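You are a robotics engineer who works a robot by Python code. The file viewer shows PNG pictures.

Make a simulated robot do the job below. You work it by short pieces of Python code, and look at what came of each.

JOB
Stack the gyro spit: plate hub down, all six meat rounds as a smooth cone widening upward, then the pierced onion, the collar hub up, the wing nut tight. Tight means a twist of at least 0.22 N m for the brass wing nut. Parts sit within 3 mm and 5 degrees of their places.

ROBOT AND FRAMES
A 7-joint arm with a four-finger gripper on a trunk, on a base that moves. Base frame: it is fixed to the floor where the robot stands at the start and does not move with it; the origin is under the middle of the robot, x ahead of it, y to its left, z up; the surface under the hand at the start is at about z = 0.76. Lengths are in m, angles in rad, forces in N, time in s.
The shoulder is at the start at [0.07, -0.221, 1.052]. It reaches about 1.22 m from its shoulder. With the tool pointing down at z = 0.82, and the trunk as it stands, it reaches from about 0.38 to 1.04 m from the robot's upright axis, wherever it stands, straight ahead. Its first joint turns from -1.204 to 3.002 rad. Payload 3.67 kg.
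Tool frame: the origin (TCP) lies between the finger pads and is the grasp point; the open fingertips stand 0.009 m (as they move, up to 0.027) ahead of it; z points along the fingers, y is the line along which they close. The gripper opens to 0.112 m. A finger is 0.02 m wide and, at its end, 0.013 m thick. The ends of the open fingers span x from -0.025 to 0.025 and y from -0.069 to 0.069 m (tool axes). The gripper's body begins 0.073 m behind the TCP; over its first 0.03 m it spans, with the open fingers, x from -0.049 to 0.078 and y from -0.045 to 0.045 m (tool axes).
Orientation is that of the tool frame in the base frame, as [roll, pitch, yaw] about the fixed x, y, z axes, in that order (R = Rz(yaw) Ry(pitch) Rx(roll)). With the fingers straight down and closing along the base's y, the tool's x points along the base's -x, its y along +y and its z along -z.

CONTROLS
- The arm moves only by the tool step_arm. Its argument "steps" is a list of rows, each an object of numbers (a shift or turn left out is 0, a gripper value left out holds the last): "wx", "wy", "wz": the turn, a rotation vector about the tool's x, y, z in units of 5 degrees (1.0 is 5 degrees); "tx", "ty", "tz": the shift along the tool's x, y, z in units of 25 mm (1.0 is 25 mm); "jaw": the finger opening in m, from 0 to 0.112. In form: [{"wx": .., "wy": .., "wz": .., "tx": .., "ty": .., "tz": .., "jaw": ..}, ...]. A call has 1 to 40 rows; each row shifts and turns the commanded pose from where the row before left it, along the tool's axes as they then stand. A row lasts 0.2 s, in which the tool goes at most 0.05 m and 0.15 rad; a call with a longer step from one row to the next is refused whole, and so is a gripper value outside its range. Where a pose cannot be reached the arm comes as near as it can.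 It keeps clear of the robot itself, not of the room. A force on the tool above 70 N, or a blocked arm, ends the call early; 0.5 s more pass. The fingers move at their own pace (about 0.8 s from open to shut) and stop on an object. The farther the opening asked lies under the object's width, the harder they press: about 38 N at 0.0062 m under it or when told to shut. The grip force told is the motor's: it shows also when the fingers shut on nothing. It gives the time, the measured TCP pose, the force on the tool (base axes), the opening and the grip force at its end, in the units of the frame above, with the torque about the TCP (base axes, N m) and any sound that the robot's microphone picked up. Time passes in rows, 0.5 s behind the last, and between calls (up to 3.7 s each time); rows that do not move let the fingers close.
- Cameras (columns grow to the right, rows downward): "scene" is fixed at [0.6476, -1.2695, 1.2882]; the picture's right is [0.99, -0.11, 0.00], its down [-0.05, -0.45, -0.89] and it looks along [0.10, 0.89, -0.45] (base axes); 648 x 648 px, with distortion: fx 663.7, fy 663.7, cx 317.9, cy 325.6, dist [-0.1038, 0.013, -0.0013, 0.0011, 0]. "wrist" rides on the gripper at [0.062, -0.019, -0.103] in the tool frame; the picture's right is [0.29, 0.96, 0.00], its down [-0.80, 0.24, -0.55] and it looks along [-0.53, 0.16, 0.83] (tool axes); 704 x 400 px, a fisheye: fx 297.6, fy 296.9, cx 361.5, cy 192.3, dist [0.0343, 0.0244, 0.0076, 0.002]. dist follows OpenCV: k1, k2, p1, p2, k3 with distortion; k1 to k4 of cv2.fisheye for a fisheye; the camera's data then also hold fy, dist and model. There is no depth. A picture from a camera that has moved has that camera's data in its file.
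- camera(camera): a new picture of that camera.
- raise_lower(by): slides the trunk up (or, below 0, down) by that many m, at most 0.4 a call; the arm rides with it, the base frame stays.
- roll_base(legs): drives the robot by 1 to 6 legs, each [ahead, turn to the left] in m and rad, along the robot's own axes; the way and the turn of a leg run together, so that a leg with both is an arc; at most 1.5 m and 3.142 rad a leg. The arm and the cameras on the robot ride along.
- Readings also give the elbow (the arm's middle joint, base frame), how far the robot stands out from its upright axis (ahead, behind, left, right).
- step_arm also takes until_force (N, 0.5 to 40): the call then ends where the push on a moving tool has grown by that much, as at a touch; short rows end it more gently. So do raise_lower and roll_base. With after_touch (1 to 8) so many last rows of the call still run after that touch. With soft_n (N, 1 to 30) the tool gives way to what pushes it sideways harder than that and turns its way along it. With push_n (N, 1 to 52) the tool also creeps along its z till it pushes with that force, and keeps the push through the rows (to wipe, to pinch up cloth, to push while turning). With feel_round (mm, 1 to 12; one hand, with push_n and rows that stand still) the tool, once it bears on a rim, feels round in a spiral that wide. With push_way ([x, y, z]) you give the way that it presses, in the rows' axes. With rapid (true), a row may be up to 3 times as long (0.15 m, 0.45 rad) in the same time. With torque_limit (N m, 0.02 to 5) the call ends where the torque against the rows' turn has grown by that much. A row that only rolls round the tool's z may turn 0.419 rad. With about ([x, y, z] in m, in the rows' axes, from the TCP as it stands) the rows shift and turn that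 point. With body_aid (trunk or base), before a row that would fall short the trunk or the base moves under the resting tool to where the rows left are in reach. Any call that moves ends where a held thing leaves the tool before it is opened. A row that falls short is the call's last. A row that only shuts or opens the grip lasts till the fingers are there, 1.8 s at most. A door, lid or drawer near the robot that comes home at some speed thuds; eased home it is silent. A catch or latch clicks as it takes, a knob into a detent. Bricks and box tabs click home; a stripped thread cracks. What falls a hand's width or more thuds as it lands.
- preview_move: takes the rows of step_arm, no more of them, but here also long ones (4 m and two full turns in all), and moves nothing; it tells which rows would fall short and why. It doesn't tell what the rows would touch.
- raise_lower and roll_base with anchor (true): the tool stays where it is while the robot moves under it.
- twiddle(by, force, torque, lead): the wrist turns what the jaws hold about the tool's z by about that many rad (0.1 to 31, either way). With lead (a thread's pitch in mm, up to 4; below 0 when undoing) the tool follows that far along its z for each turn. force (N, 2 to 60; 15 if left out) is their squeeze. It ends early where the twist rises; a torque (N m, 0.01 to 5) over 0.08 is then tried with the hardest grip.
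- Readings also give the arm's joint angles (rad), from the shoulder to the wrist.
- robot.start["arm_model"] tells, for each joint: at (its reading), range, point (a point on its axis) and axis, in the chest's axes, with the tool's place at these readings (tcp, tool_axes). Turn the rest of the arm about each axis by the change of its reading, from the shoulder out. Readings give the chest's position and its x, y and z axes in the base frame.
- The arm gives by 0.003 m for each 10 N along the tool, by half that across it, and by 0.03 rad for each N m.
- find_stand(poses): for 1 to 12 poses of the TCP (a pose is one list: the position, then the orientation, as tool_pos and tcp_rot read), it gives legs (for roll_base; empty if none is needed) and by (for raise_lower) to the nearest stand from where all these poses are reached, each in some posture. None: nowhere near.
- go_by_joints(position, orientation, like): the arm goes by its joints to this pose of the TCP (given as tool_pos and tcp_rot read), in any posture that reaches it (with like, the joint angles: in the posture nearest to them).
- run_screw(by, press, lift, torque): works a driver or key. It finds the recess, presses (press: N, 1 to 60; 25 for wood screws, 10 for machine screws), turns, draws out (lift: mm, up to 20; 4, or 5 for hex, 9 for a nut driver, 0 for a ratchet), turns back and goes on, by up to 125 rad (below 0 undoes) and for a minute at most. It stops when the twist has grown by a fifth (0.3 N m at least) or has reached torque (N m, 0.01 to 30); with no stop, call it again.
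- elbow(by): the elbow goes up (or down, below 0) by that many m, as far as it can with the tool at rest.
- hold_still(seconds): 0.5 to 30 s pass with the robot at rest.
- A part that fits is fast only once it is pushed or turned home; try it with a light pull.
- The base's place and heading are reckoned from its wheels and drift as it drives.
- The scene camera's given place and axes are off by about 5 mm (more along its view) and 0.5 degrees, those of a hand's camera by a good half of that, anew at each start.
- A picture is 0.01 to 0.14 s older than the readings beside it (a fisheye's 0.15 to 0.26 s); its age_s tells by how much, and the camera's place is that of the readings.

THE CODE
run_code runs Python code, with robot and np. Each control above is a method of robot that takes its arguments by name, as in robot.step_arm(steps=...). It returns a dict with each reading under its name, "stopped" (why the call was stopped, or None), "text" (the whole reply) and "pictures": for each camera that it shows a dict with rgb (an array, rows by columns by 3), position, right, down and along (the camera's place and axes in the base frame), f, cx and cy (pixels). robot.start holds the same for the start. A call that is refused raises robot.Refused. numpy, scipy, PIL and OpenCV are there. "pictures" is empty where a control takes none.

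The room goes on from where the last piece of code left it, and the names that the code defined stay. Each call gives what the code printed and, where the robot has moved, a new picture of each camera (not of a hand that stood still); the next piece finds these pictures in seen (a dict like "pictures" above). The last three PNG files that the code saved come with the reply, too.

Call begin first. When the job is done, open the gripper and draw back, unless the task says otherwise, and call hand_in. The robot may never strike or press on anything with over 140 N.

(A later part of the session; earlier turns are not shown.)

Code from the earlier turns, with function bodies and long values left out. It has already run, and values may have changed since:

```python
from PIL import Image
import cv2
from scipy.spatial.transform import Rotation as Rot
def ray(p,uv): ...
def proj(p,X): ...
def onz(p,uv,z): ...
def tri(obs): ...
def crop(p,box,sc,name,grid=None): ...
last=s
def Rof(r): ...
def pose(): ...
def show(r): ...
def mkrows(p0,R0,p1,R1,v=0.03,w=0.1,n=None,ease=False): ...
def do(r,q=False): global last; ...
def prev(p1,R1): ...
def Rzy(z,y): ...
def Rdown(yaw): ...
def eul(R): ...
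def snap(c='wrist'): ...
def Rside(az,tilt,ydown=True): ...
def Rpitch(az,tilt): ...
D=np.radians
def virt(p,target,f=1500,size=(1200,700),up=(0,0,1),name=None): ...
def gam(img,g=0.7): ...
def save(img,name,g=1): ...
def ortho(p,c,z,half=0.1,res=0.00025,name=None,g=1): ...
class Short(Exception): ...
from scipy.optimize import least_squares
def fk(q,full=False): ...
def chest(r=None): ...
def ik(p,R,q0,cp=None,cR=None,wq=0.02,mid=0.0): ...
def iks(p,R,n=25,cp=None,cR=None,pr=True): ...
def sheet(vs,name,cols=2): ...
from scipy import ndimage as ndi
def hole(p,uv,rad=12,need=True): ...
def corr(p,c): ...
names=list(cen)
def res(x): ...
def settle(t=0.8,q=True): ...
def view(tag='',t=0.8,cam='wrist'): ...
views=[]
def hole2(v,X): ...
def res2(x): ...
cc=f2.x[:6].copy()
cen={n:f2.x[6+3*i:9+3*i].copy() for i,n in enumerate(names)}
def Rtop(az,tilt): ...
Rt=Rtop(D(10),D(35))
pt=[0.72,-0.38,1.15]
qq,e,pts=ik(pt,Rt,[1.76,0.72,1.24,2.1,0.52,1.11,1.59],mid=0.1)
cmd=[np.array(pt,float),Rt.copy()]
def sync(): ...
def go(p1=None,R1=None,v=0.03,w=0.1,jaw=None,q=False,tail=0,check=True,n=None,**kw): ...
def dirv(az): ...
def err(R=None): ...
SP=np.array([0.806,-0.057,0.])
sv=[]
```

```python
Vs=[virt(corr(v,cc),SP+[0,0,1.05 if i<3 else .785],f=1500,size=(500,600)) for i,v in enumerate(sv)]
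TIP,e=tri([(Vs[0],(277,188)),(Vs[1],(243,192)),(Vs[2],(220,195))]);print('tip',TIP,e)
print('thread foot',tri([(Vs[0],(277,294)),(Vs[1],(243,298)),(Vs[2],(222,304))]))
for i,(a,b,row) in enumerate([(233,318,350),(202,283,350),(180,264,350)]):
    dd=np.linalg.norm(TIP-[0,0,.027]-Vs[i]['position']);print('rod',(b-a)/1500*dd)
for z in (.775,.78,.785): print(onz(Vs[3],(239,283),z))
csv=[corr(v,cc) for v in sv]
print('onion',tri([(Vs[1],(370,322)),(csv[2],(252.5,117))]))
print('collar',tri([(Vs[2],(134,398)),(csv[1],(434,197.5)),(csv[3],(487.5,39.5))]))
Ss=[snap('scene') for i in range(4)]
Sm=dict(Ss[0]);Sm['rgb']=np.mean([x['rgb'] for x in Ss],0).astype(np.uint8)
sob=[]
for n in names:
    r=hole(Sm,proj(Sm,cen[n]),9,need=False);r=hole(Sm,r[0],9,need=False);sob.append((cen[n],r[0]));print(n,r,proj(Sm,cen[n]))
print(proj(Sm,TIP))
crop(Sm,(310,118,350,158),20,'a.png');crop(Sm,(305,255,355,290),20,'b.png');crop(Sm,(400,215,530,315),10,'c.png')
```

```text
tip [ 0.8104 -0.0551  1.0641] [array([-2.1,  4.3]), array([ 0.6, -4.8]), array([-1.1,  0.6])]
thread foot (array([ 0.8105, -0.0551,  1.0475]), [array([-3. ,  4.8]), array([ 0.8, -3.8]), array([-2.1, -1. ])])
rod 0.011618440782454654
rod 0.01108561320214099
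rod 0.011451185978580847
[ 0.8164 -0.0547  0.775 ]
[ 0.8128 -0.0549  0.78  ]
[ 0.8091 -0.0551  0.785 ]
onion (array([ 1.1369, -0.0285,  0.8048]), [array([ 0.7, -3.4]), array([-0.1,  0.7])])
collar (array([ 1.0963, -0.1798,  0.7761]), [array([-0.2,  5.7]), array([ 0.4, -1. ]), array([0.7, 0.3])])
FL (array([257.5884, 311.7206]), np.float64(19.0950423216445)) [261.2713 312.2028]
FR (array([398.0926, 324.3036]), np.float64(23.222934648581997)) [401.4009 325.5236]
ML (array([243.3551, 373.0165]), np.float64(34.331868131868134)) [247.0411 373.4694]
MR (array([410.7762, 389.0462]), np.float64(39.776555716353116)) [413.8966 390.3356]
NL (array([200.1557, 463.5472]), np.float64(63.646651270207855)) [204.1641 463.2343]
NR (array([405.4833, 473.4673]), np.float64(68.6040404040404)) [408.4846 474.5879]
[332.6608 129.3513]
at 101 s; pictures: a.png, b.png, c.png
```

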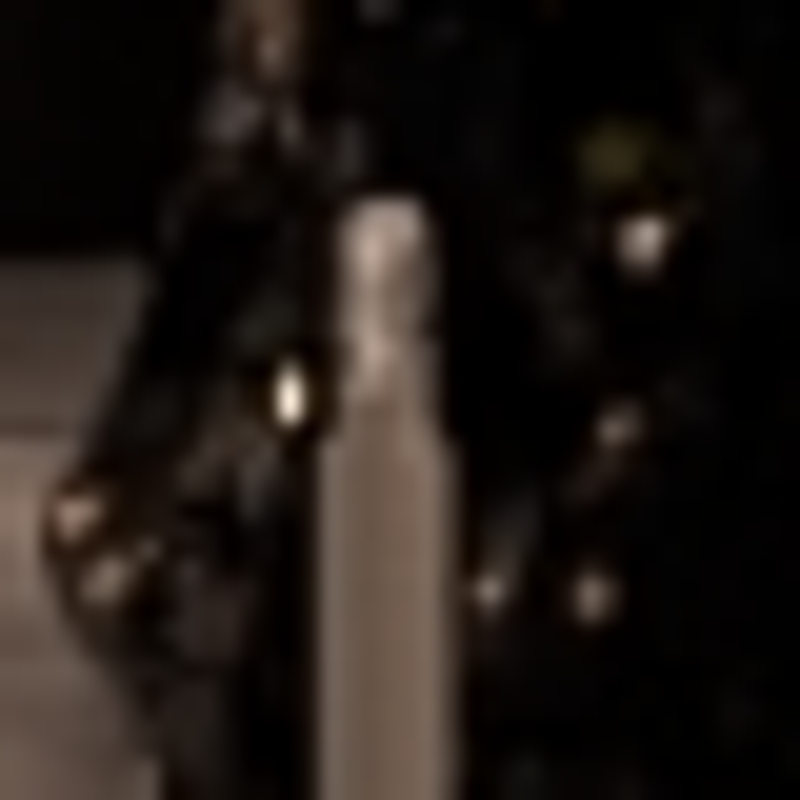

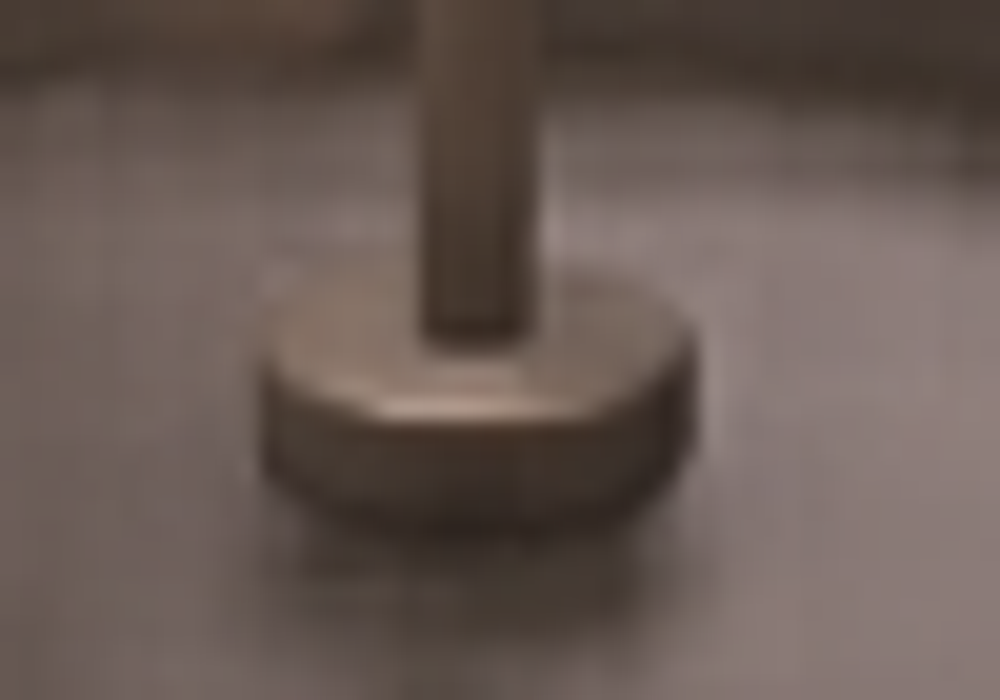

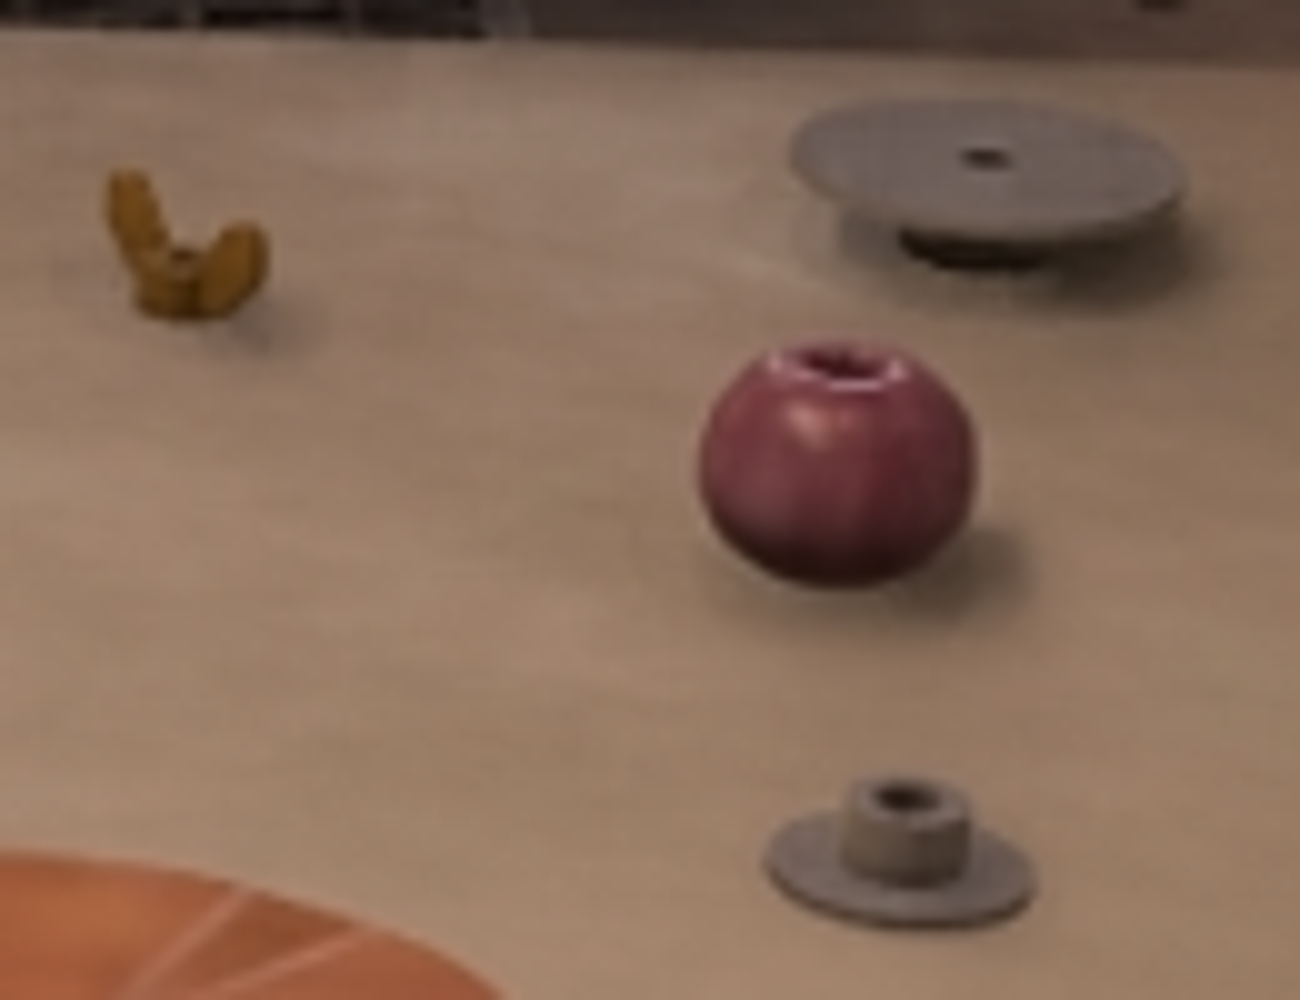

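```python
sob2=sob+[(TIP,np.array([328.9,128.3])),(np.array([.8104,-.0551,.783]),np.array([328.4,271.25]))]
fs=least_squares(lambda x:np.r_[np.concatenate([proj(corr(Sm,x),X)-uv for X,uv in sob2])/0.3,x[:3]/0.007,x[3:]/0.009],np.zeros(6),x_scale=.001)
sc_=fs.x;print(sc_,fs.fun*.3)
SC=corr(Sm,sc_)
print('onion',tri([(Vs[1],(370,322)),(csv[2],(252.5,117)),(SC,(483.0,250.7))]))
print('collar',tri([(Vs[2],(134,398)),(csv[3],(487.5,39.5)),(SC,(490,294.2))]))
print('plate',tri([(Vs[1],(28,184)),(SC,(498.0,230.3))]))
print('nut',tri([(csv[0],(405,184)),(csv[1],(283,139.5)),(SC,(417.7,240.5))]))
PL=tri([(Vs[1],(28,184)),(SC,(498.0,230.3))])[0]
dd=np.linalg.norm(PL-SC['position']);print('plate d',np.linalg.norm(ray(SC,(478.5,230))-ray(SC,(518,232.5)))*dd,'hub',np.linalg.norm(ray(SC,(489.5,238))-ray(SC,(506,239)))*dd)
for cpx in ([0.15,0,1.1],[0.15,0.05,1.1],[0.2,0,1.1]):
  for nm,p,az,z in [('plate',PL+[0,0,.01],20,1.1),('hi',[.81,-.055,1.1],35,1.2),('lo',[.81,-.055,.81],35,1.2)]:
    q,e,pts=ik(p,Rtop(D(az),D(32)),last['joint angles'],np.array([cpx[0],cpx[1],z]),np.eye(3),mid=0.1);print(cpx,nm,np.round(q,2),round(e,4),pts[3])
```

```text
[ 0.0035  0.0003  0.0027 -0.001   0.0016  0.0051] [ 0.2464 -0.1398  0.2021 -0.0905  0.0964  0.0413 -0.0085  0.0662  0.1134
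 -0.2163 -0.207   0.2063 -0.2335 -0.3556 -0.2247  0.5151  0.1517  0.0147
  0.1163 -0.0343  0.0541  0.17  ]
onion (array([ 1.1376, -0.0286,  0.8038]), [array([ 1. , -2.4]), array([-0.1,  0.9]), array([ 0.2, -0.3])])
collar (array([ 1.1008, -0.1809,  0.7745]), [array([-2.7,  1.8]), array([0.9, 0.1]), array([-0.1,  0. ])])
plate (array([1.242 , 0.1582, 0.78  ]), [array([ 0. , -0.4]), array([-0.,  0.])])
nut (array([1.0405, 0.1313, 0.771 ]), [array([-0.1, -1.5]), array([1. , 0.5]), array([-0.2,  0.6])])
plate d 0.09150095209914635 hub 0.03826892578483676
[0.15, 0, 1.1] plate [1.45 0.1  1.35 0.95 0.7  0.56 1.12] 0.0 [ 0.7361 -0.2352  1.0292]
[0.15, 0, 1.1] hi [1.76 0.97 1.41 2.38 0.74 0.88 1.17] 0.0 [ 0.5406 -0.6286  1.2543]
[0.15, 0, 1.1] lo [1.14 0.91 1.42 2.2  0.07 0.77 1.3 ] 0.0 [ 0.5323 -0.6111  1.0512]
[0.15, 0.05, 1.1] plate [1.46 0.18 1.35 1.03 0.68 0.54 1.12] 0.0 [ 0.7332 -0.2311  1.0325]
[0.15, 0.05, 1.1] hi [1.77 1.08 1.4  2.39 0.8  0.81 1.06] 0.0 [ 0.4911 -0.6139  1.2472]
[0.15, 0.05, 1.1] lo [1.14 1.01 1.42 2.21 0.07 0.68 1.28] 0.0 [ 0.4954 -0.5939  1.0688]
[0.2, 0, 1.1] plate [1.44 0.18 1.38 1.16 0.56 0.67 1.24] 0.0 [ 0.7827 -0.2772  1.0258]
[0.2, 0, 1.1] hi [1.76 0.99 1.41 2.48 0.7  0.95 1.23] 0.0048 [ 0.5802 -0.6367  1.2539]
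[0.2, 0, 1.1] lo [ 1.09  0.94  1.42  2.3  -0.    0.84  1.32] 0.0 [ 0.5641 -0.6212  1.0414]
at 101 s; pictures: none, as the robot has not moved
```

```python
def segd(a,b,c,d,n=40):
    t=np.linspace(0,1,n)[:,None];P=a+t*(b-a);Q=c+t*(d-c)
    return np.linalg.norm(P[:,None]-Q[None],axis=2).min()
def armpts():
    cp,cR=chest();_,_,pts,_=fk(last['joint angles'],True);return (cR@pts.T).T+cp
def clear():
    P=armpts();a=np.array([TIP[0],TIP[1],.76]);b=TIP
    print('  q',last['joint angles'],'elb',P[3],'wr',P[5],'spit dist up/fore',round(segd(P[1],P[3],a,b),3),round(segd(P[3],P[5],a,b),3))
go([0.70,-0.15,0.95],Rtop(D(20),D(32)),q=True)
go([0.76,-0.32,1.25],Rtop(D(40),D(32)),q=True);clear()
do(robot.raise_lower(by=-0.13),True);cmd[0]=cmd[0]+[0,0,-.13];err();clear()
do(robot.roll_base(legs=[[0.18,0.0]]));print(last['robot x, y, heading']);settle();sync();clear()
```

```text
q [1.222, 1.297, 2.157, 2.025, 1.593, 0.824, 0.009] elb [ 0.2368 -0.7147  1.2395] wr [ 0.6133 -0.4429  1.3659] spit dist up/fore 0.783 0.529
  err p [-3.2 -1.3  0.8] rot [ 5.5873  3.71   -1.4501]
  q [1.211, 1.293, 2.168, 2.023, 1.59, 0.826, 0.009] elb [ 0.2373 -0.7142  1.1106] wr [ 0.6137 -0.4426  1.2381] spit dist up/fore 0.76 0.468
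t 109.7 pos [0.9479, -0.3181, 1.1193] rot [-3.129, -1.013, 0.688] F [0.1, 0.0, 0.0] T [0.05, 0.05, -0.02] w 0.112 g 0.1 stop None
[0.1927, 0.001, -0.0]
  q [1.211, 1.293, 2.166, 2.025, 1.59, 0.824, 0.01] elb [ 0.4275 -0.713   1.1083] wr [ 0.8032 -0.44    1.2349] spit dist up/fore 0.582 0.421
at 111 s; pictures: scene, wrist
```

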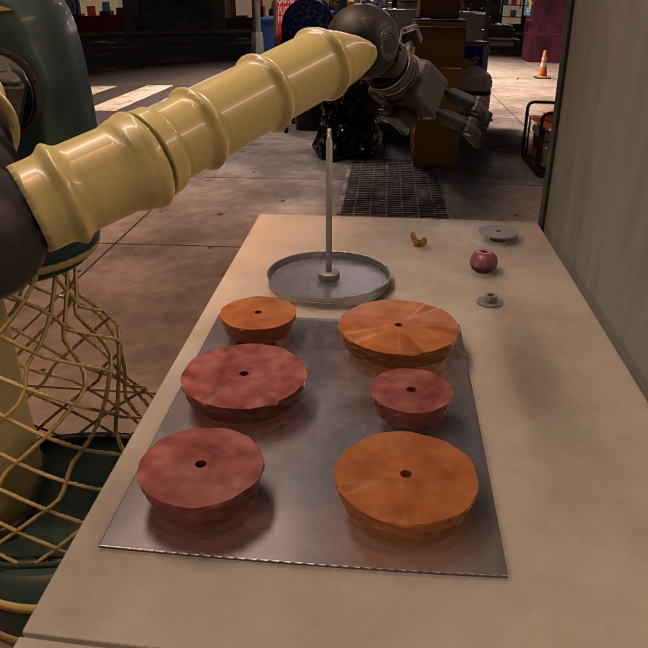

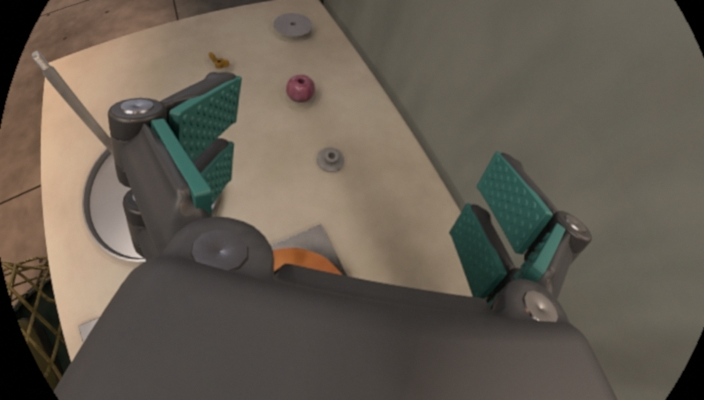

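```python
v0=view(t=0)
Rp=Rtop(D(45),D(32))
go([1.1,-0.08,1.05],Rp,q=True);clear()
go([1.17,0.06,0.96],Rp,q=True);clear();v1=view();err()
if True:
    go([1.225,0.14,0.88],Rp,q=True,v=0.02);clear();v2=view();err()
sheet([gam(virt(corr(v,cc),PL,f=1200,size=(600,500))['rgb'],.8) for v in (v1,v2)],'a.png',2)
```

```text
q [1.269, 0.752, 2.018, 1.717, 1.264, 0.831, 0.133] elb [ 0.6486 -0.5514  1.0492] wr [ 0.9687 -0.2117  1.167 ] spit dist up/fore 0.484 0.244
  q [1.236, 0.468, 1.944, 1.456, 1.098, 0.744, 0.168] elb [ 0.716  -0.4245  1.0068] wr [ 1.0366 -0.0726  1.0777] spit dist up/fore 0.376 0.179
  err p [-0.9  1.4 -0.8] rot [-3.3437 -0.1151  2.7098]
  q [1.213, 0.269, 1.897, 1.162, 1.108, 0.623, 0.063] elb [ 0.741  -0.3249  0.9838] wr [1.0914 0.0048 0.9985] spit dist up/fore 0.279 0.149
  err p [-1.4 -0.4 -0.8] rot [-3.3437 -0.1151  2.7098]
at 119 s; pictures: scene, wrist, a.png
```

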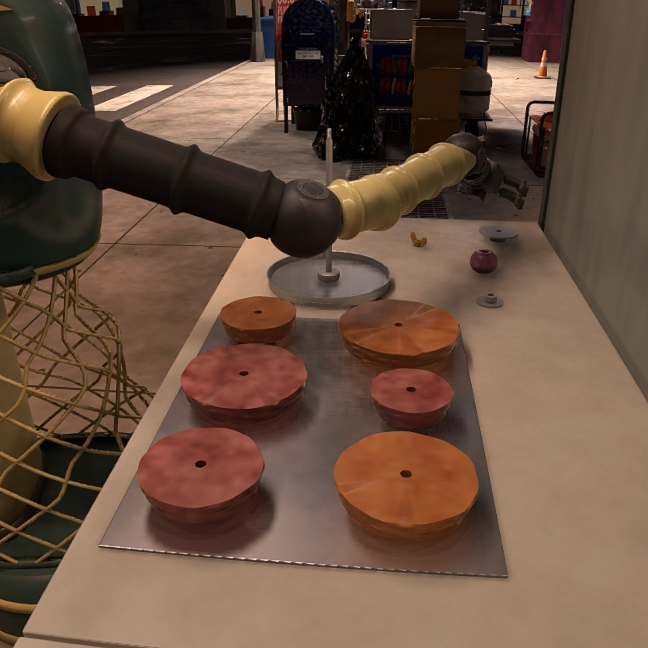

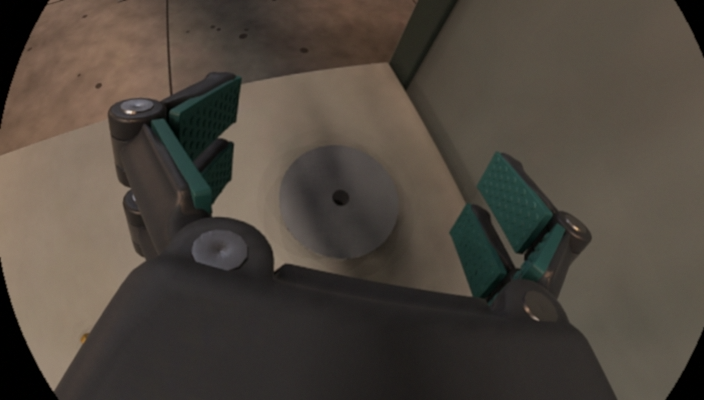

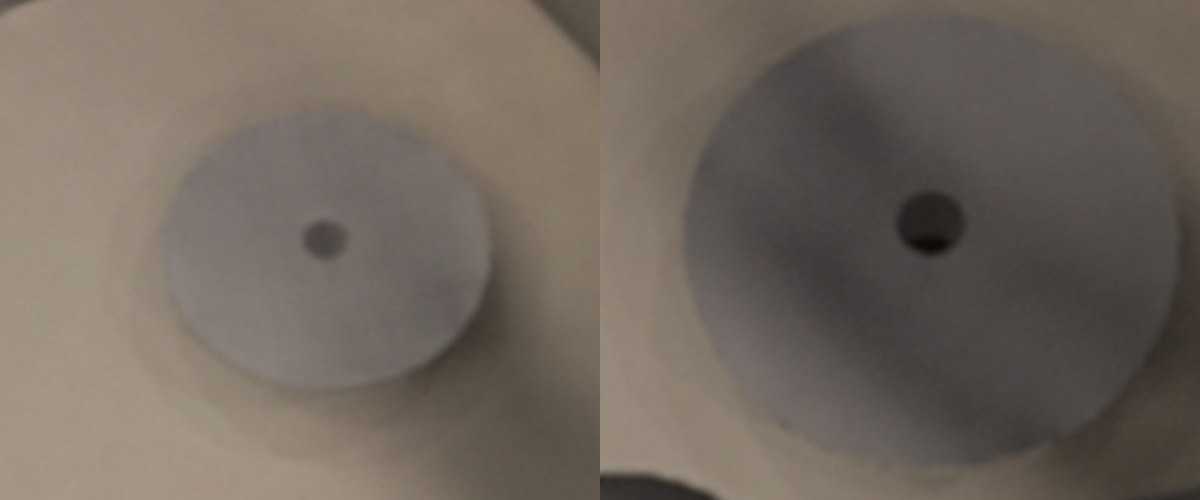

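```python
Va=[virt(corr(v,cc),PL,f=1200,size=(600,500)) for v in (v1,v2)]
X,e=tri([(Va[0],(325,240)),(Va[1],(331,222))]);print(X,e)
for z in (.776,.780,.784):
    print(z,onz(Va[0],(325,240),z),onz(Va[1],(331,222),z),np.linalg.norm(onz(Va[1],(85,235),z)-onz(Va[1],(578,240),z)),np.linalg.norm(onz(Va[1],(297,222),z)-onz(Va[1],(365,222),z)))
c0=corr(v0,cc);print('tip pred',proj(c0,TIP))
crop(v2,(90,50,330,290),5,'a.png');crop(v2,(420,130,620,330),5,'b.png')
# wrist camera in tool frame
Ms=[];Ps=[]
for v in views:
    p,R=v['tp'];q=corr(v,cc);Ps.append(R.T@(q['position']-p));Ms.append(R.T@np.array([q['right'],q['down'],q['along']]).T)
WP=np.mean(Ps,0);WM=Rot.from_matrix(Ms).mean().as_matrix();print(WP,WM)
def wtool(v):
    q=dict(v);q['position']=WP;q['right'],q['down'],q['along']=WM.T;return q
def ony(p,uv,y):
    d=ray(p,uv);o=np.array(p['position']);return o+d*(y-o[1])/d[1]
wt=wtool(v2)
for uv in [(241,78),(236,120),(169,113),(184,158),(233,141),(231,178)]: print(uv,ony(wt,uv,-0.056))
for uv in [(498,153),(478,186),(556,213),(520,253),(467,205),(451,233),(478,299),(508,268)]: print(uv,ony(wt,uv,0.056))
```

```text
[1.2517 0.1578 0.7751] [array([ 0.3, -0.2]), array([-0.5,  0.3])]
0.776 [1.2511 0.1575 0.776 ] [1.2514 0.1576 0.776 ] 0.09329162734156667 0.012938226430803453
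0.78 [1.2493 0.1557 0.78  ] [1.2499 0.1567 0.78  ] 0.0915042905395876 0.012690348149428342
0.784 [1.2474 0.154  0.784 ] [1.2484 0.1558 0.784 ] 0.08971695373760818 0.012442469868053231
tip pred [27.3333 55.6707]
[ 0.0589 -0.0164 -0.1047] [[ 0.2898 -0.7951 -0.5327]
 [ 0.9571  0.2406  0.1616]
 [-0.0003 -0.5566  0.8308]]
(241, 78) [ 0.0239 -0.056   0.0104]
(236, 120) [ 0.0051 -0.056   0.0106]
(169, 113) [ 0.0275 -0.056  -0.0421]
(184, 158) [ 0.0105 -0.056  -0.0345]
(233, 141) [-0.0045 -0.056   0.0093]
(231, 178) [-0.025  -0.056   0.0102]
(498, 153) [0.0254 0.056  0.0053]
(478, 186) [0.0067 0.056  0.0064]
(556, 213) [ 0.0283  0.056  -0.0413]
(520, 253) [ 0.0086  0.056  -0.0393]
(467, 205) [-0.0047  0.056   0.0064]
(451, 233) [-0.0226  0.056   0.0056]
(478, 299) [-0.0196  0.056  -0.038 ]
(508, 268) [ 0.0009  0.056  -0.0394]
at 119 s; pictures: a.png, b.png
```

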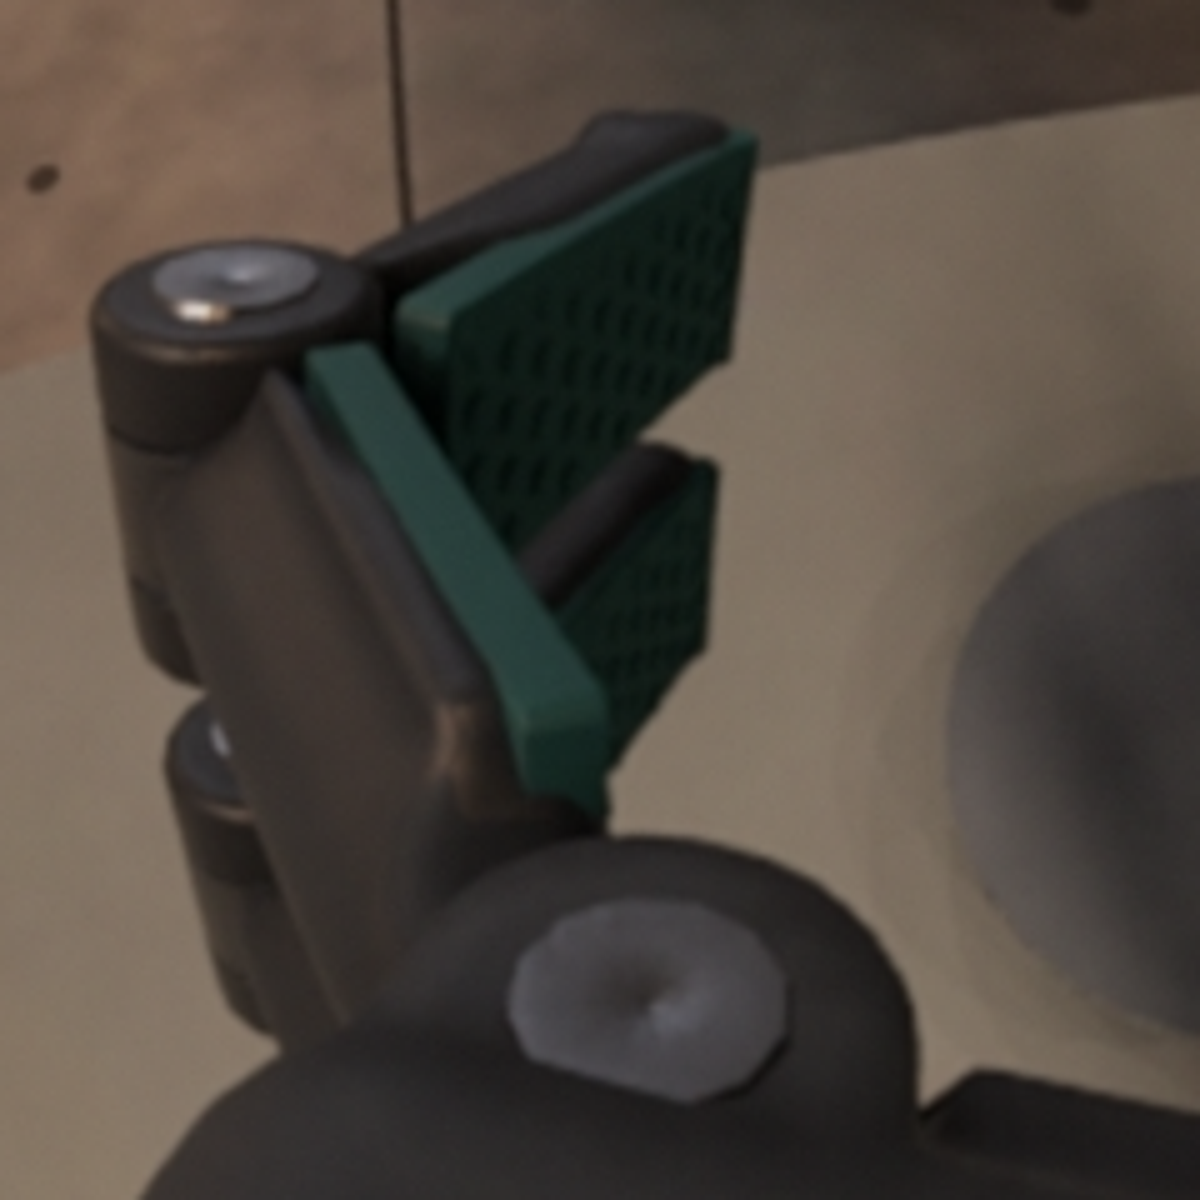

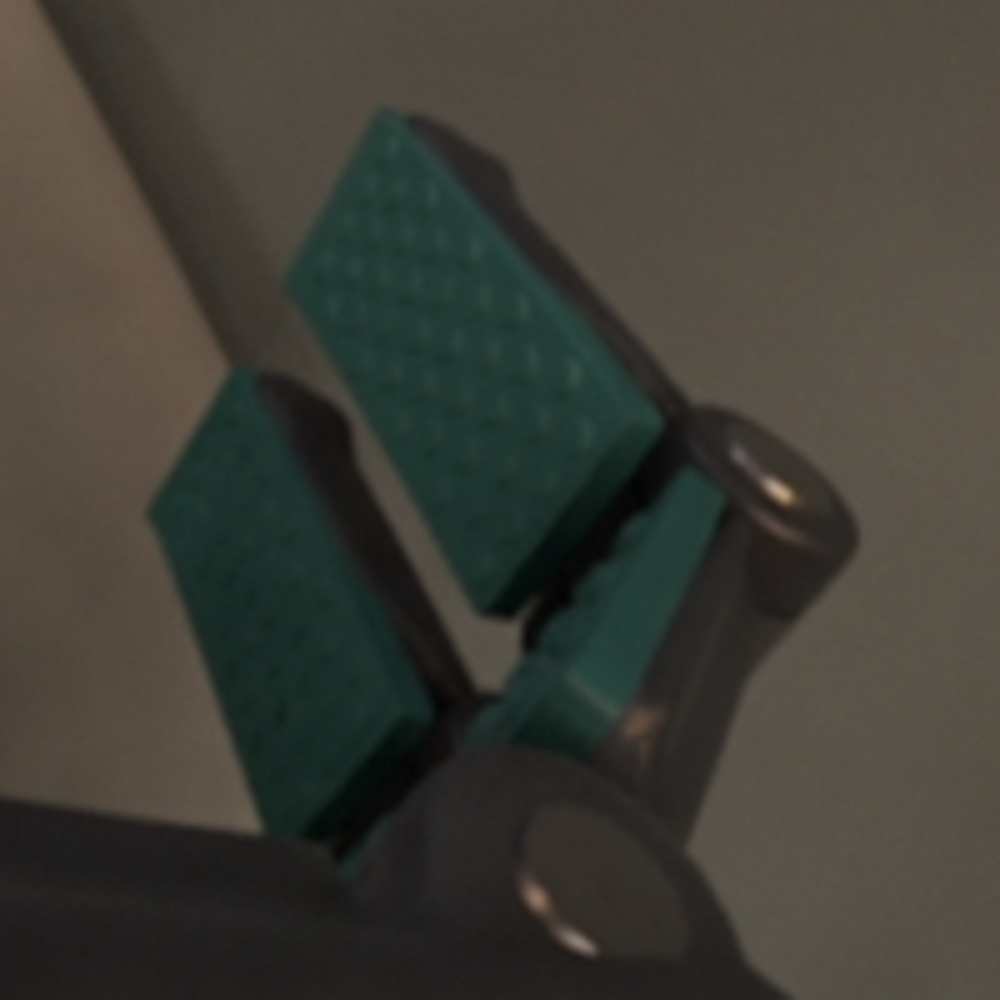

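```python
PLc=np.array([1.2512,0.1574,0.7765])
go([PLc[0],PLc[1],0.82],Rp,v=0.015,q=True);clear();v3=view();err()
h=hole(v3,proj(corr(v3,cc),PLc),20,need=False);print(h,onz(corr(v3,cc),h[0],.7765),tri([(Va[0],(325,240)),(Va[1],(331,222)),(corr(v3,cc),h[0])]))
```

```text
q [1.178, 0.175, 1.892, 0.972, 1.189, 0.541, -0.091] elb [ 0.7418 -0.2762  0.9637] wr [1.1178 0.0231 0.9362] spit dist up/fore 0.231 0.13
  err p [-1.5  0.3 -0.6] rot [-3.3437 -0.1151  2.7098]
(array([339.0605, 207.0947]), np.float64(423.6039603960396)) [1.2501 0.1579 0.7765] (array([1.2512, 0.1579, 0.7753]), [array([-0.9,  0.3]), array([-1.9,  1.6]), array([ 1.3, -0.3])])
at 122 s; pictures: scene, wrist
```

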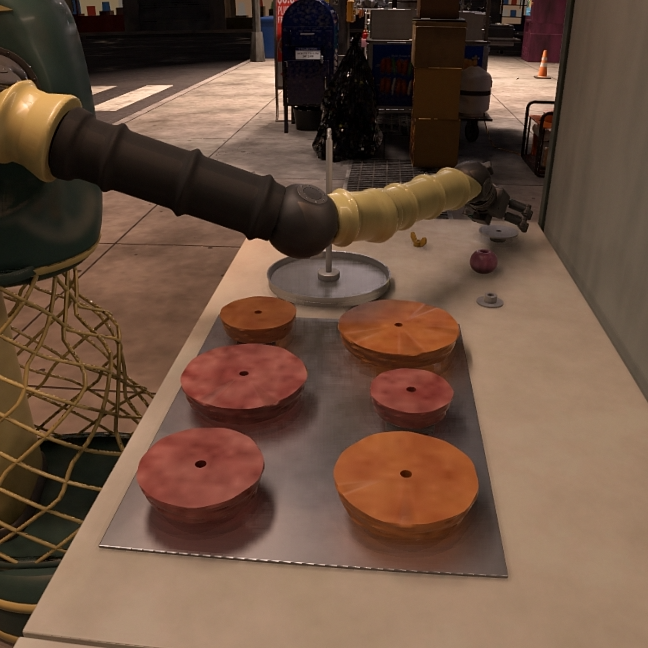

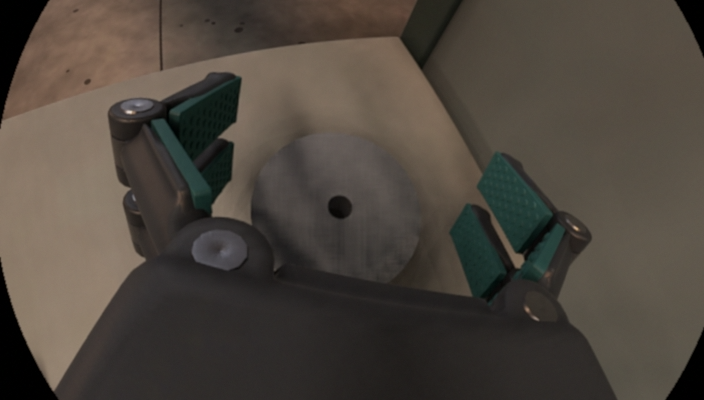

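```python
go([PLc[0]+.001,PLc[1]+.0003,0.796],Rp,v=0.008,q=True)
r=go([PLc[0]+.001,PLc[1]+.0003,0.780],Rp,v=0.0015,until_force=2.5)
settle(q=False)
```

```text
t 124.8 pos [1.2514, 0.1564, 0.7863] rot [-3.141, -1.008, 0.789] F [0.4, 0.2, 0.2] T [0.05, 0.04, 0.0] w 0.112 g 0.0 stop stopped in row 8: the force on the tool changed by as much as was asked; the commanded pose now lies on the row's line, as far along as the tool got
   > joints allow a turn about the tool's z of: [3.316, -2.967]
   > stopped in row 8: the force on the tool changed by as much as was asked; the commanded pose now lies on the row's line, as far along as the tool got
t 125.6 pos [1.2514, 0.1564, 0.7863] rot [-3.141, -1.008, 0.789] F [1.0, 0.4, 0.9] T [0.03, 0.06, -0.01] w 0.112 g 0.4 stop None
   > mean force: [0.2, 0.42, 0.97]
at 126 s; pictures: scene, wrist
```

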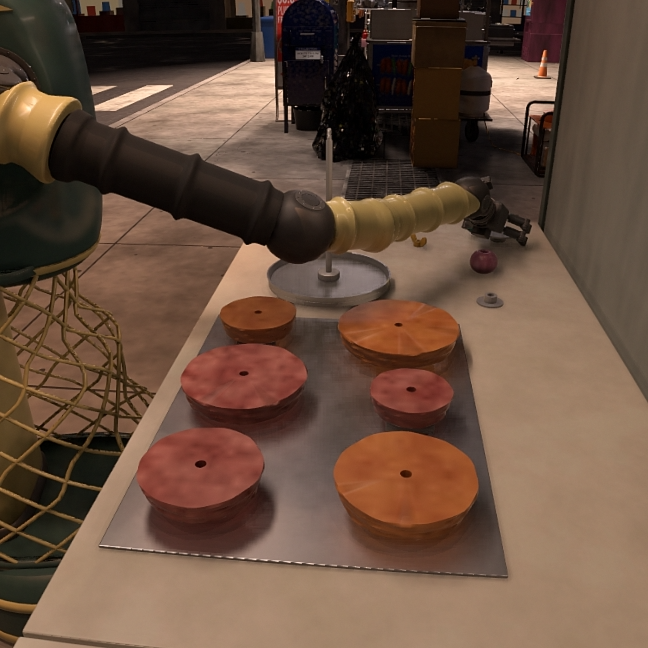

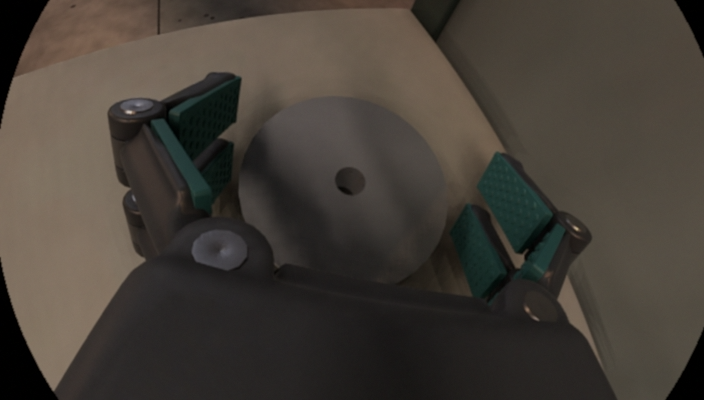

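```python
def jaw(w,n=3,q=False):
    return do(robot.step_arm(steps=[{'jaw':float(w)}]+[{'tx':0.}]*n),q)
go([1.2515,0.1577,0.7942],Rp,v=0.004,q=True);err()
jaw(0.100);jaw(0.095);jaw(0.080)
va=view(t=0)
go(cmd[0]+[0,0,0.03],v=0.006);settle(q=False)
vb=view(t=0)
for v in (va,vb): print(hole(v,(350,185),24,need=False))
```

```text
err p [-0.4  1.3  0.3] rot [ 5.4603  0.1855 -3.9517]
t 127.8 pos [1.2513, 0.1589, 0.7942] rot [-3.134, -1.016, 0.775] F [0.1, 0.6, 1.0] T [0.0, 0.02, -0.01] w 0.0998 g 0.0 stop None
   > mean force: [-0.05, -0.2, -0.01]
   > joints allow a turn about the tool's z of: [3.316, -2.967]
t 129.0 pos [1.2523, 0.1594, 0.795] rot [-3.134, -1.016, 0.774] F [0.0, -0.2, -0.1] T [0.01, 0.02, 0.0] w 0.0947 g 0.1 stop None
   > mean force: [-0.02, -0.01, 0.14]
   > joints allow a turn about the tool's z of: [3.316, -2.967]
t 130.3 pos [1.2521, 0.1593, 0.795] rot [3.141, -1.014, 0.78] F [0.6, 0.7, 0.8] T [0.09, 0.01, -0.02] w 0.0872 g 37.5 stop None
   > mean force: [0.32, 0.36, 0.69]
   > joints allow a turn about the tool's z of: [3.316, -2.967]
t 131.9 pos [1.2527, 0.1579, 0.8221] rot [3.137, -1.01, 0.783] F [-0.5, -0.1, -2.5] T [0.01, -0.02, 0.02] w 0.0872 g 38.5 stop None
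   > joints allow a turn about the tool's z of: [3.316, -2.967]
t 132.7 pos [1.2526, 0.1581, 0.8219] rot [3.137, -1.01, 0.783] F [-0.2, -0.4, -3.2] T [0.04, -0.02, -0.01] w 0.0872 g 37.3 stop None
   > mean force: [0.01, -0.08, -3.11]
(array([348.8597, 194.5803]), np.float64(469.24115523465707))
(array([345.6982, 196.1231]), np.float64(804.4313993174061))
at 133 s; pictures: scene, wrist
```

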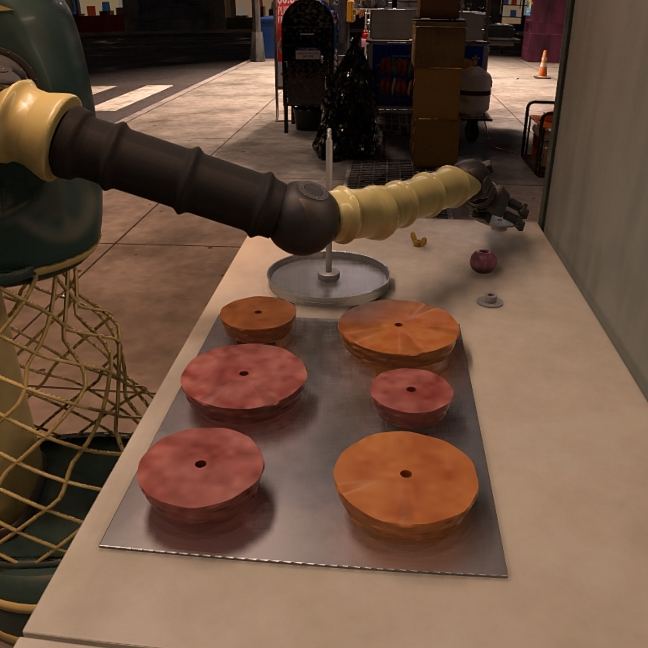

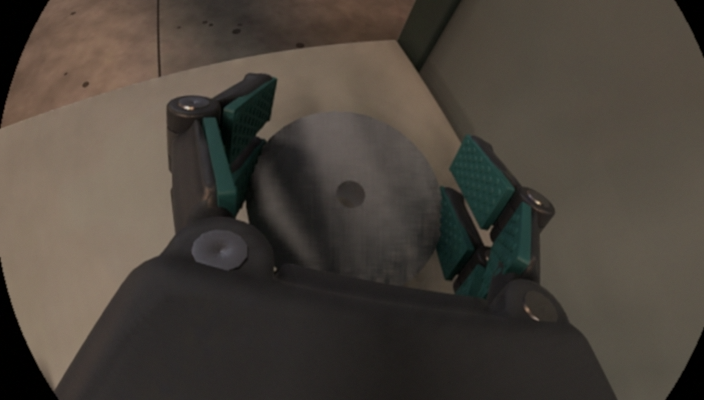

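```python
go([1.22,0.12,0.90],Rp,v=0.015,q=True);clear()
go([1.10,-0.08,1.08],Rp,v=0.02,q=True);clear()
go([0.92,-0.16,1.13],Rp,v=0.02,q=True);clear()
vc=view()
def circ(c,nrm,r,n=72):
    nrm=np.array(nrm,float);nrm/=np.linalg.norm(nrm);a=np.cross(nrm,[0.123,1,0.05]);a/=np.linalg.norm(a);b=np.cross(nrm,a)
    t=np.linspace(0,2*np.pi,n,endpoint=False)[:,None];return np.array(c)+r*(np.cos(t)*a+np.sin(t)*b)
def edges(p,c,nrm,r,win=5,n=72,minmag=2.0):
    P=proj(p,circ(c,nrm,r,n));P2=proj(p,circ(c,nrm,r*1.02,n));img=ndi.gaussian_filter(p['rgb'].astype(float),(0.7,0.7,0));out=[]
    for a,b in zip(P,P2):
        d=(b-a)/np.linalg.norm(b-a);t=np.arange(-win,win+.01,.25);S=a+t[:,None]*d
        val=np.stack([ndi.map_coordinates(img[...,k],[S[:,1],S[:,0]],order=1) for k in range(3)],1)
        g=ndi.gaussian_filter1d(np.linalg.norm(np.gradient(val,.25,axis=0),axis=1),2);i=g.argmax()
        if 1<i<len(t)-2 and g[i]>minmag: out.append(S[i])
    return np.array(out)
def draw(p,box,sc,pts=(),lines=(),g=.8):
    im=gam(np.array(Image.fromarray(p['rgb']).crop(box).resize((int((box[2]-box[0])*sc),int((box[3]-box[1])*sc)),Image.BICUBIC)),g).copy()
    T=lambda P:((np.array(P).reshape(-1,2)-box[:2]+.5)*sc-.5)
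    for L in lines: cv2.polylines(im,[np.round(T(L)*16).astype(np.int32)],True,(0,255,0),1,cv2.LINE_AA,4)
    for P in pts:
        for a in T(P): cv2.circle(im,(int(round(a[0])),int(round(a[1]))),2,(255,255,0),-1)
    return im
def fitdisc(p,c,nrm,rs,Es,free=()):
    nrm=np.array(nrm,float);a=np.cross(nrm,[0.123,1,0.05]);a/=np.linalg.norm(a);b=np.cross(nrm,a)
    def un(x):
        n=nrm+x[3]*a+x[4]*b;r=list(rs)
        for k,i in enumerate(free): r[i]=x[5+k]
        return x[:3],n/np.linalg.norm(n),r
    def rr(x):
        cc_,n,r=un(x);o=[]
        for E,ri in zip(Es,r):
            d=ray(p,E);X=p['position']+d*(((cc_-p['position'])@n)/(d@n))[:,None];o.append((np.linalg.norm(X-cc_,axis=1)-ri)*1000)
        return np.concatenate(o)
    f=least_squares(rr,np.r_[c,0,0,[rs[i] for i in free]],loss='cauchy',f_scale=.2,x_scale=[.001]*3+[.01]*2+[.001]*len(free))
    return (*un(f.x),np.median(np.abs(f.fun)))
nup=Rp.T@[0,0,1]
for v in (vb,vc):
    wt=wtool(v);c=Rp.T@np.array([0,0,-0.018]);n_=nup
    d=ray(wt,(350.3,193.7));c=WP+d*((c-WP)@nup)/(d@nup)
    for it in range(2):
        E1=edges(wt,c,n_,.045,5-2*it);E2=edges(wt,c,n_,.0065,4-it,36,1)
        c,n_,rs,m=fitdisc(wt,c,n_,[.045,.0065],[E1,E2],free=[1])
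    print(c,Rp@c,Rp@n_,rs,m)
Image.fromarray(draw(wt,(220,80,470,310),4,[E1,E2],[proj(wt,circ(c,n_,r)) for r in rs])).save('a.png')
```

```text
q [1.232, 0.311, 1.89, 1.215, 1.11, 0.639, 0.098] elb [ 0.7405 -0.3462  0.9923] wr [ 1.0863 -0.0122  1.0155] spit dist up/fore 0.299 0.161
  q [1.328, 0.759, 2.005, 1.728, 1.285, 0.855, 0.166] elb [ 0.6511 -0.5538  1.0665] wr [ 0.9625 -0.2108  1.1973] spit dist up/fore 0.484 0.254
  q [1.316, 1.096, 2.091, 2.157, 1.353, 0.902, 0.318] elb [ 0.5219 -0.6676  1.1   ] wr [ 0.7837 -0.2916  1.2474] spit dist up/fore 0.563 0.3
[-0.0125  0.0002  0.0035] [-0.0025 -0.0028 -0.0124] [-0.006 -0.005  1.   ] [0.045, np.float64(0.0063953544772198815)] 0.11088396565023859
[-0.0122  0.0001  0.003 ] [-0.0027 -0.0029 -0.0119] [-0.0039 -0.0017  1.    ] [0.045, np.float64(0.006356479154957608)] 0.060859325501136374
at 142 s; pictures: scene, wrist, a.png
```

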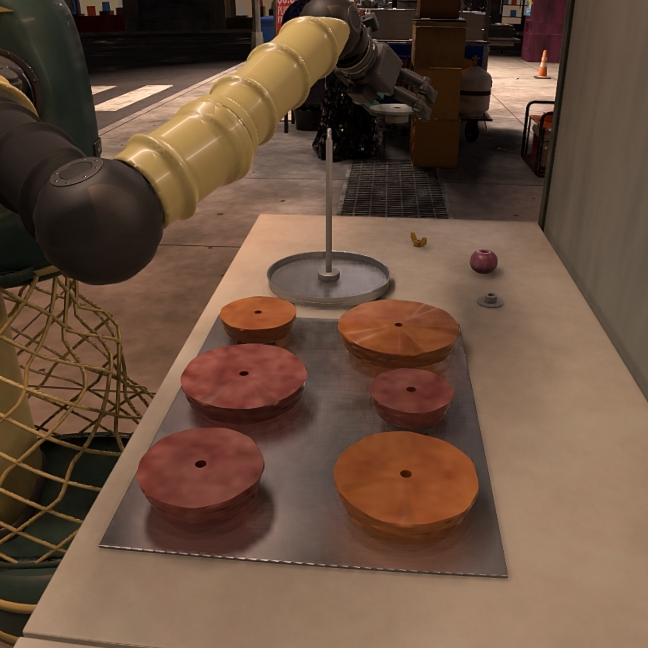

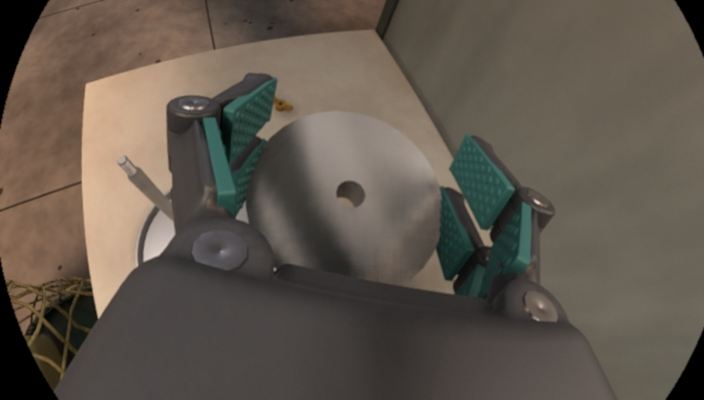

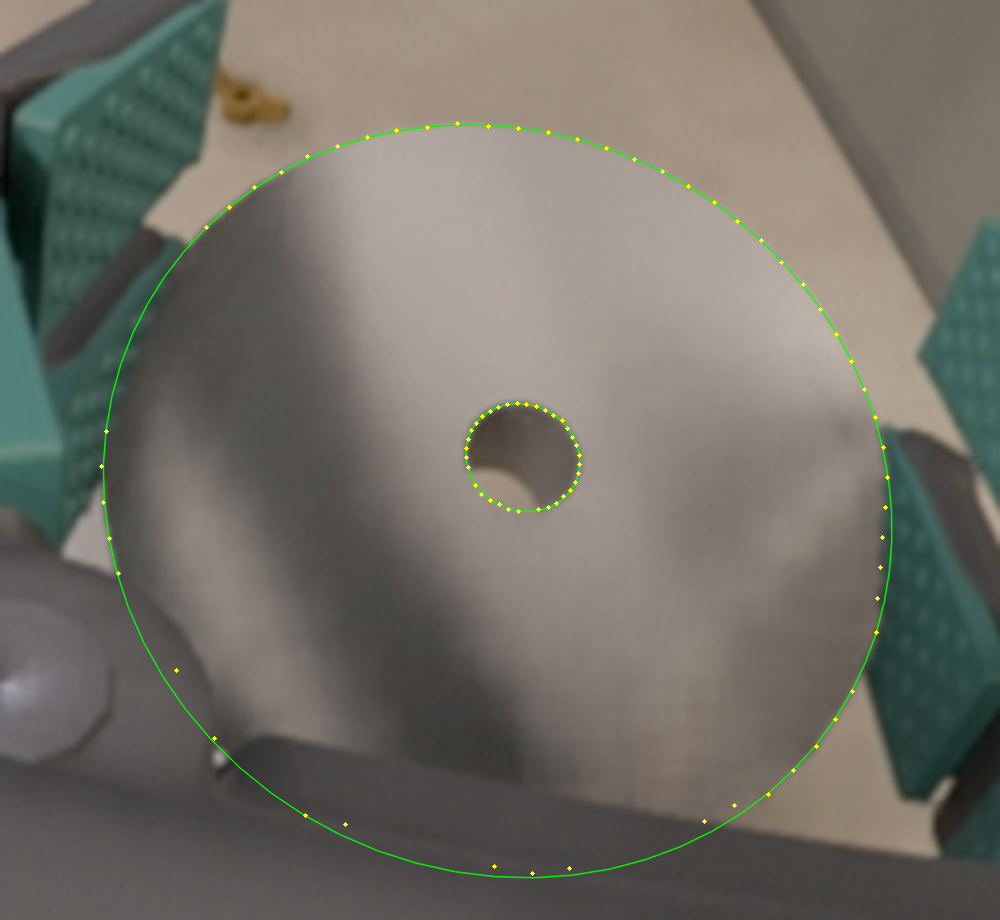

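```python
HP=c.copy()
TIPo=TIP.copy();TIP=TIPo+[0.008,0,0]
def rodbearing(v,tip,z0=0.025,z1=0.06,r=0.00575,win=0.004):
    # lateral offset (m) of the rod's axis from tip estimate, seen from camera v (corrected)
    a=np.r_[tip[:2]-v['position'][:2],0];a/=np.linalg.norm(a);l=np.array([-a[1],a[0],0])
    t=np.arange(-r-win-.002,r+win+.002,0.0001);zz=np.linspace(z0,z1,30)
    X=tip+t[None,:,None]*l-zz[:,None,None]*np.array([0,0,1.]);m=proj(v,X.reshape(-1,3))
    val=np.stack([ndi.map_coordinates(v['rgb'][...,k].astype(float),[m[:,1],m[:,0]],order=3).reshape(30,-1) for k in range(3)],-1).mean(0)
    g=ndi.gaussian_filter1d(np.linalg.norm(np.gradient(val,axis=0),axis=1),3)
    i1=np.argmax(g*(np.abs(t+r)<win));i2=np.argmax(g*(np.abs(t-r)<win))
    return l,(t[i1]+t[i2])/2,t[i2]-t[i1]
def marked(V,Xs,g=.8):
    im=gam(V['rgb'],g).copy()
    for X in Xs:
        u=proj(V,X);cv2.drawMarker(im,(int(round(u[0])),int(round(u[1]))),(0,255,0),cv2.MARKER_CROSS,12,1)
    return im
tv=[]
for az,off in [(70,0.10),(45,0.10)]:
    go(TIP-off*dirv(D(az))+[0,0,0.055],Rtop(D(az),D(32)),v=0.02,q=True);clear();tv.append(view())
Vt=[virt(corr(v,cc),TIP,f=2000,size=(500,600)) for v in tv]
sheet([marked(V,[TIP]) for V in Vt],'a.png')
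for v in tv: print(rodbearing(corr(v,cc),TIP,.025,.035))
```

```text
q [1.222, 1.25, 2.164, 2.302, 1.878, 0.838, -0.243] elb [ 0.449  -0.7028  1.1044] wr [ 0.7168 -0.3243  1.2339] spit dist up/fore 0.585 0.334
Traceback (most recent call last):
  File "code27", line 20, in <module>
    go(TIP-off*dirv(D(az))+[0,0,0.055],Rtop(D(az),D(32)),v=0.02,q=True);clear();tv.append(view())
    ~~^^^^^^^^^^^^^^^^^^^^^^^^^^^^^^^^^^^^^^^^^^^^^^^^^^^^^^^^^^^^^^^^^
  File "code17", line 9, in go
    if 'every row is in reach' not in t: raise Short(t)
                                         ^^^^^^^^^^^^^^
Short: would fall short: row 5 (row 5: joint 4 at its end (1 is at the shoulder); short by 0.009 m and 0.07 rad; the last pose is in reach with the trunk moved by -0.1 m; with body_aid the robot looks for a place from which the rows are in reach)
at 145 s; pictures: scene, wrist
```

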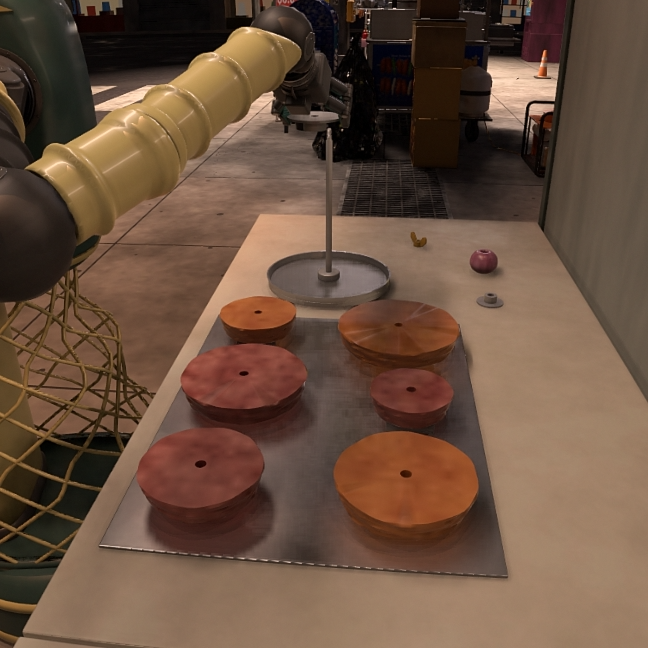

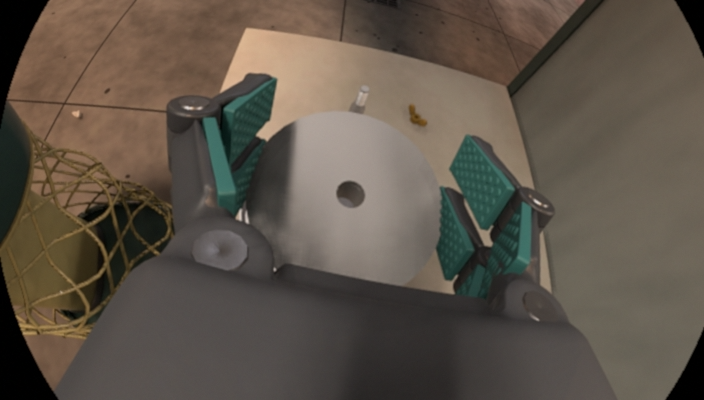

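```python
go(cmd[0]+[0.05,-0.03,0.01],Rtop(D(45),D(32)),v=0.02,q=True)
p_before=pose()[0]
do(robot.roll_base(legs=[[-0.2,0.0]]));print(last['robot x, y, heading']);settle();sync();clear()
TIP=TIPo.copy()
tv=[]
for az,off in [(60,0.115),(0,0.115)]:
    go(TIP-off*dirv(D(az))+[0,0,0.06],Rtop(D(az),D(32)),v=0.02,q=True);clear();tv.append(view())
Vt=[virt(corr(v,cc),TIP,f=2000,size=(500,600)) for v in tv]
sheet([marked(V,[TIP]) for V in Vt],'a.png')
```

```text
t 148.0 pos [0.6364, -0.1793, 1.1292] rot [-3.138, -1.016, 0.778] F [0.4, 0.2, -3.2] T [0.05, -0.04, -0.01] w 0.0872 g 37.6 stop None
[-0.0088, 0.0023, 0.003]
  q [1.314, 1.251, 2.096, 2.342, 1.365, 0.862, 0.396] elb [ 0.2552 -0.7047  1.1193] wr [ 0.5021 -0.3114  1.2462] spit dist up/fore 0.767 0.446
  q [1.292, 1.038, 2.1, 1.981, 1.705, 0.887, -0.169] elb [ 0.3473 -0.6522  1.0914] wr [ 0.6584 -0.3169  1.2413] spit dist up/fore 0.718 0.351
  q [1.433, 0.667, 1.925, 2.288, 0.621, 1.754, 1.36] elb [ 0.4904 -0.5156  1.1095] wr [ 0.5066 -0.0533  1.2424] spit dist up/fore 0.563 0.35
at 155 s; pictures: scene, wrist, a.png
```

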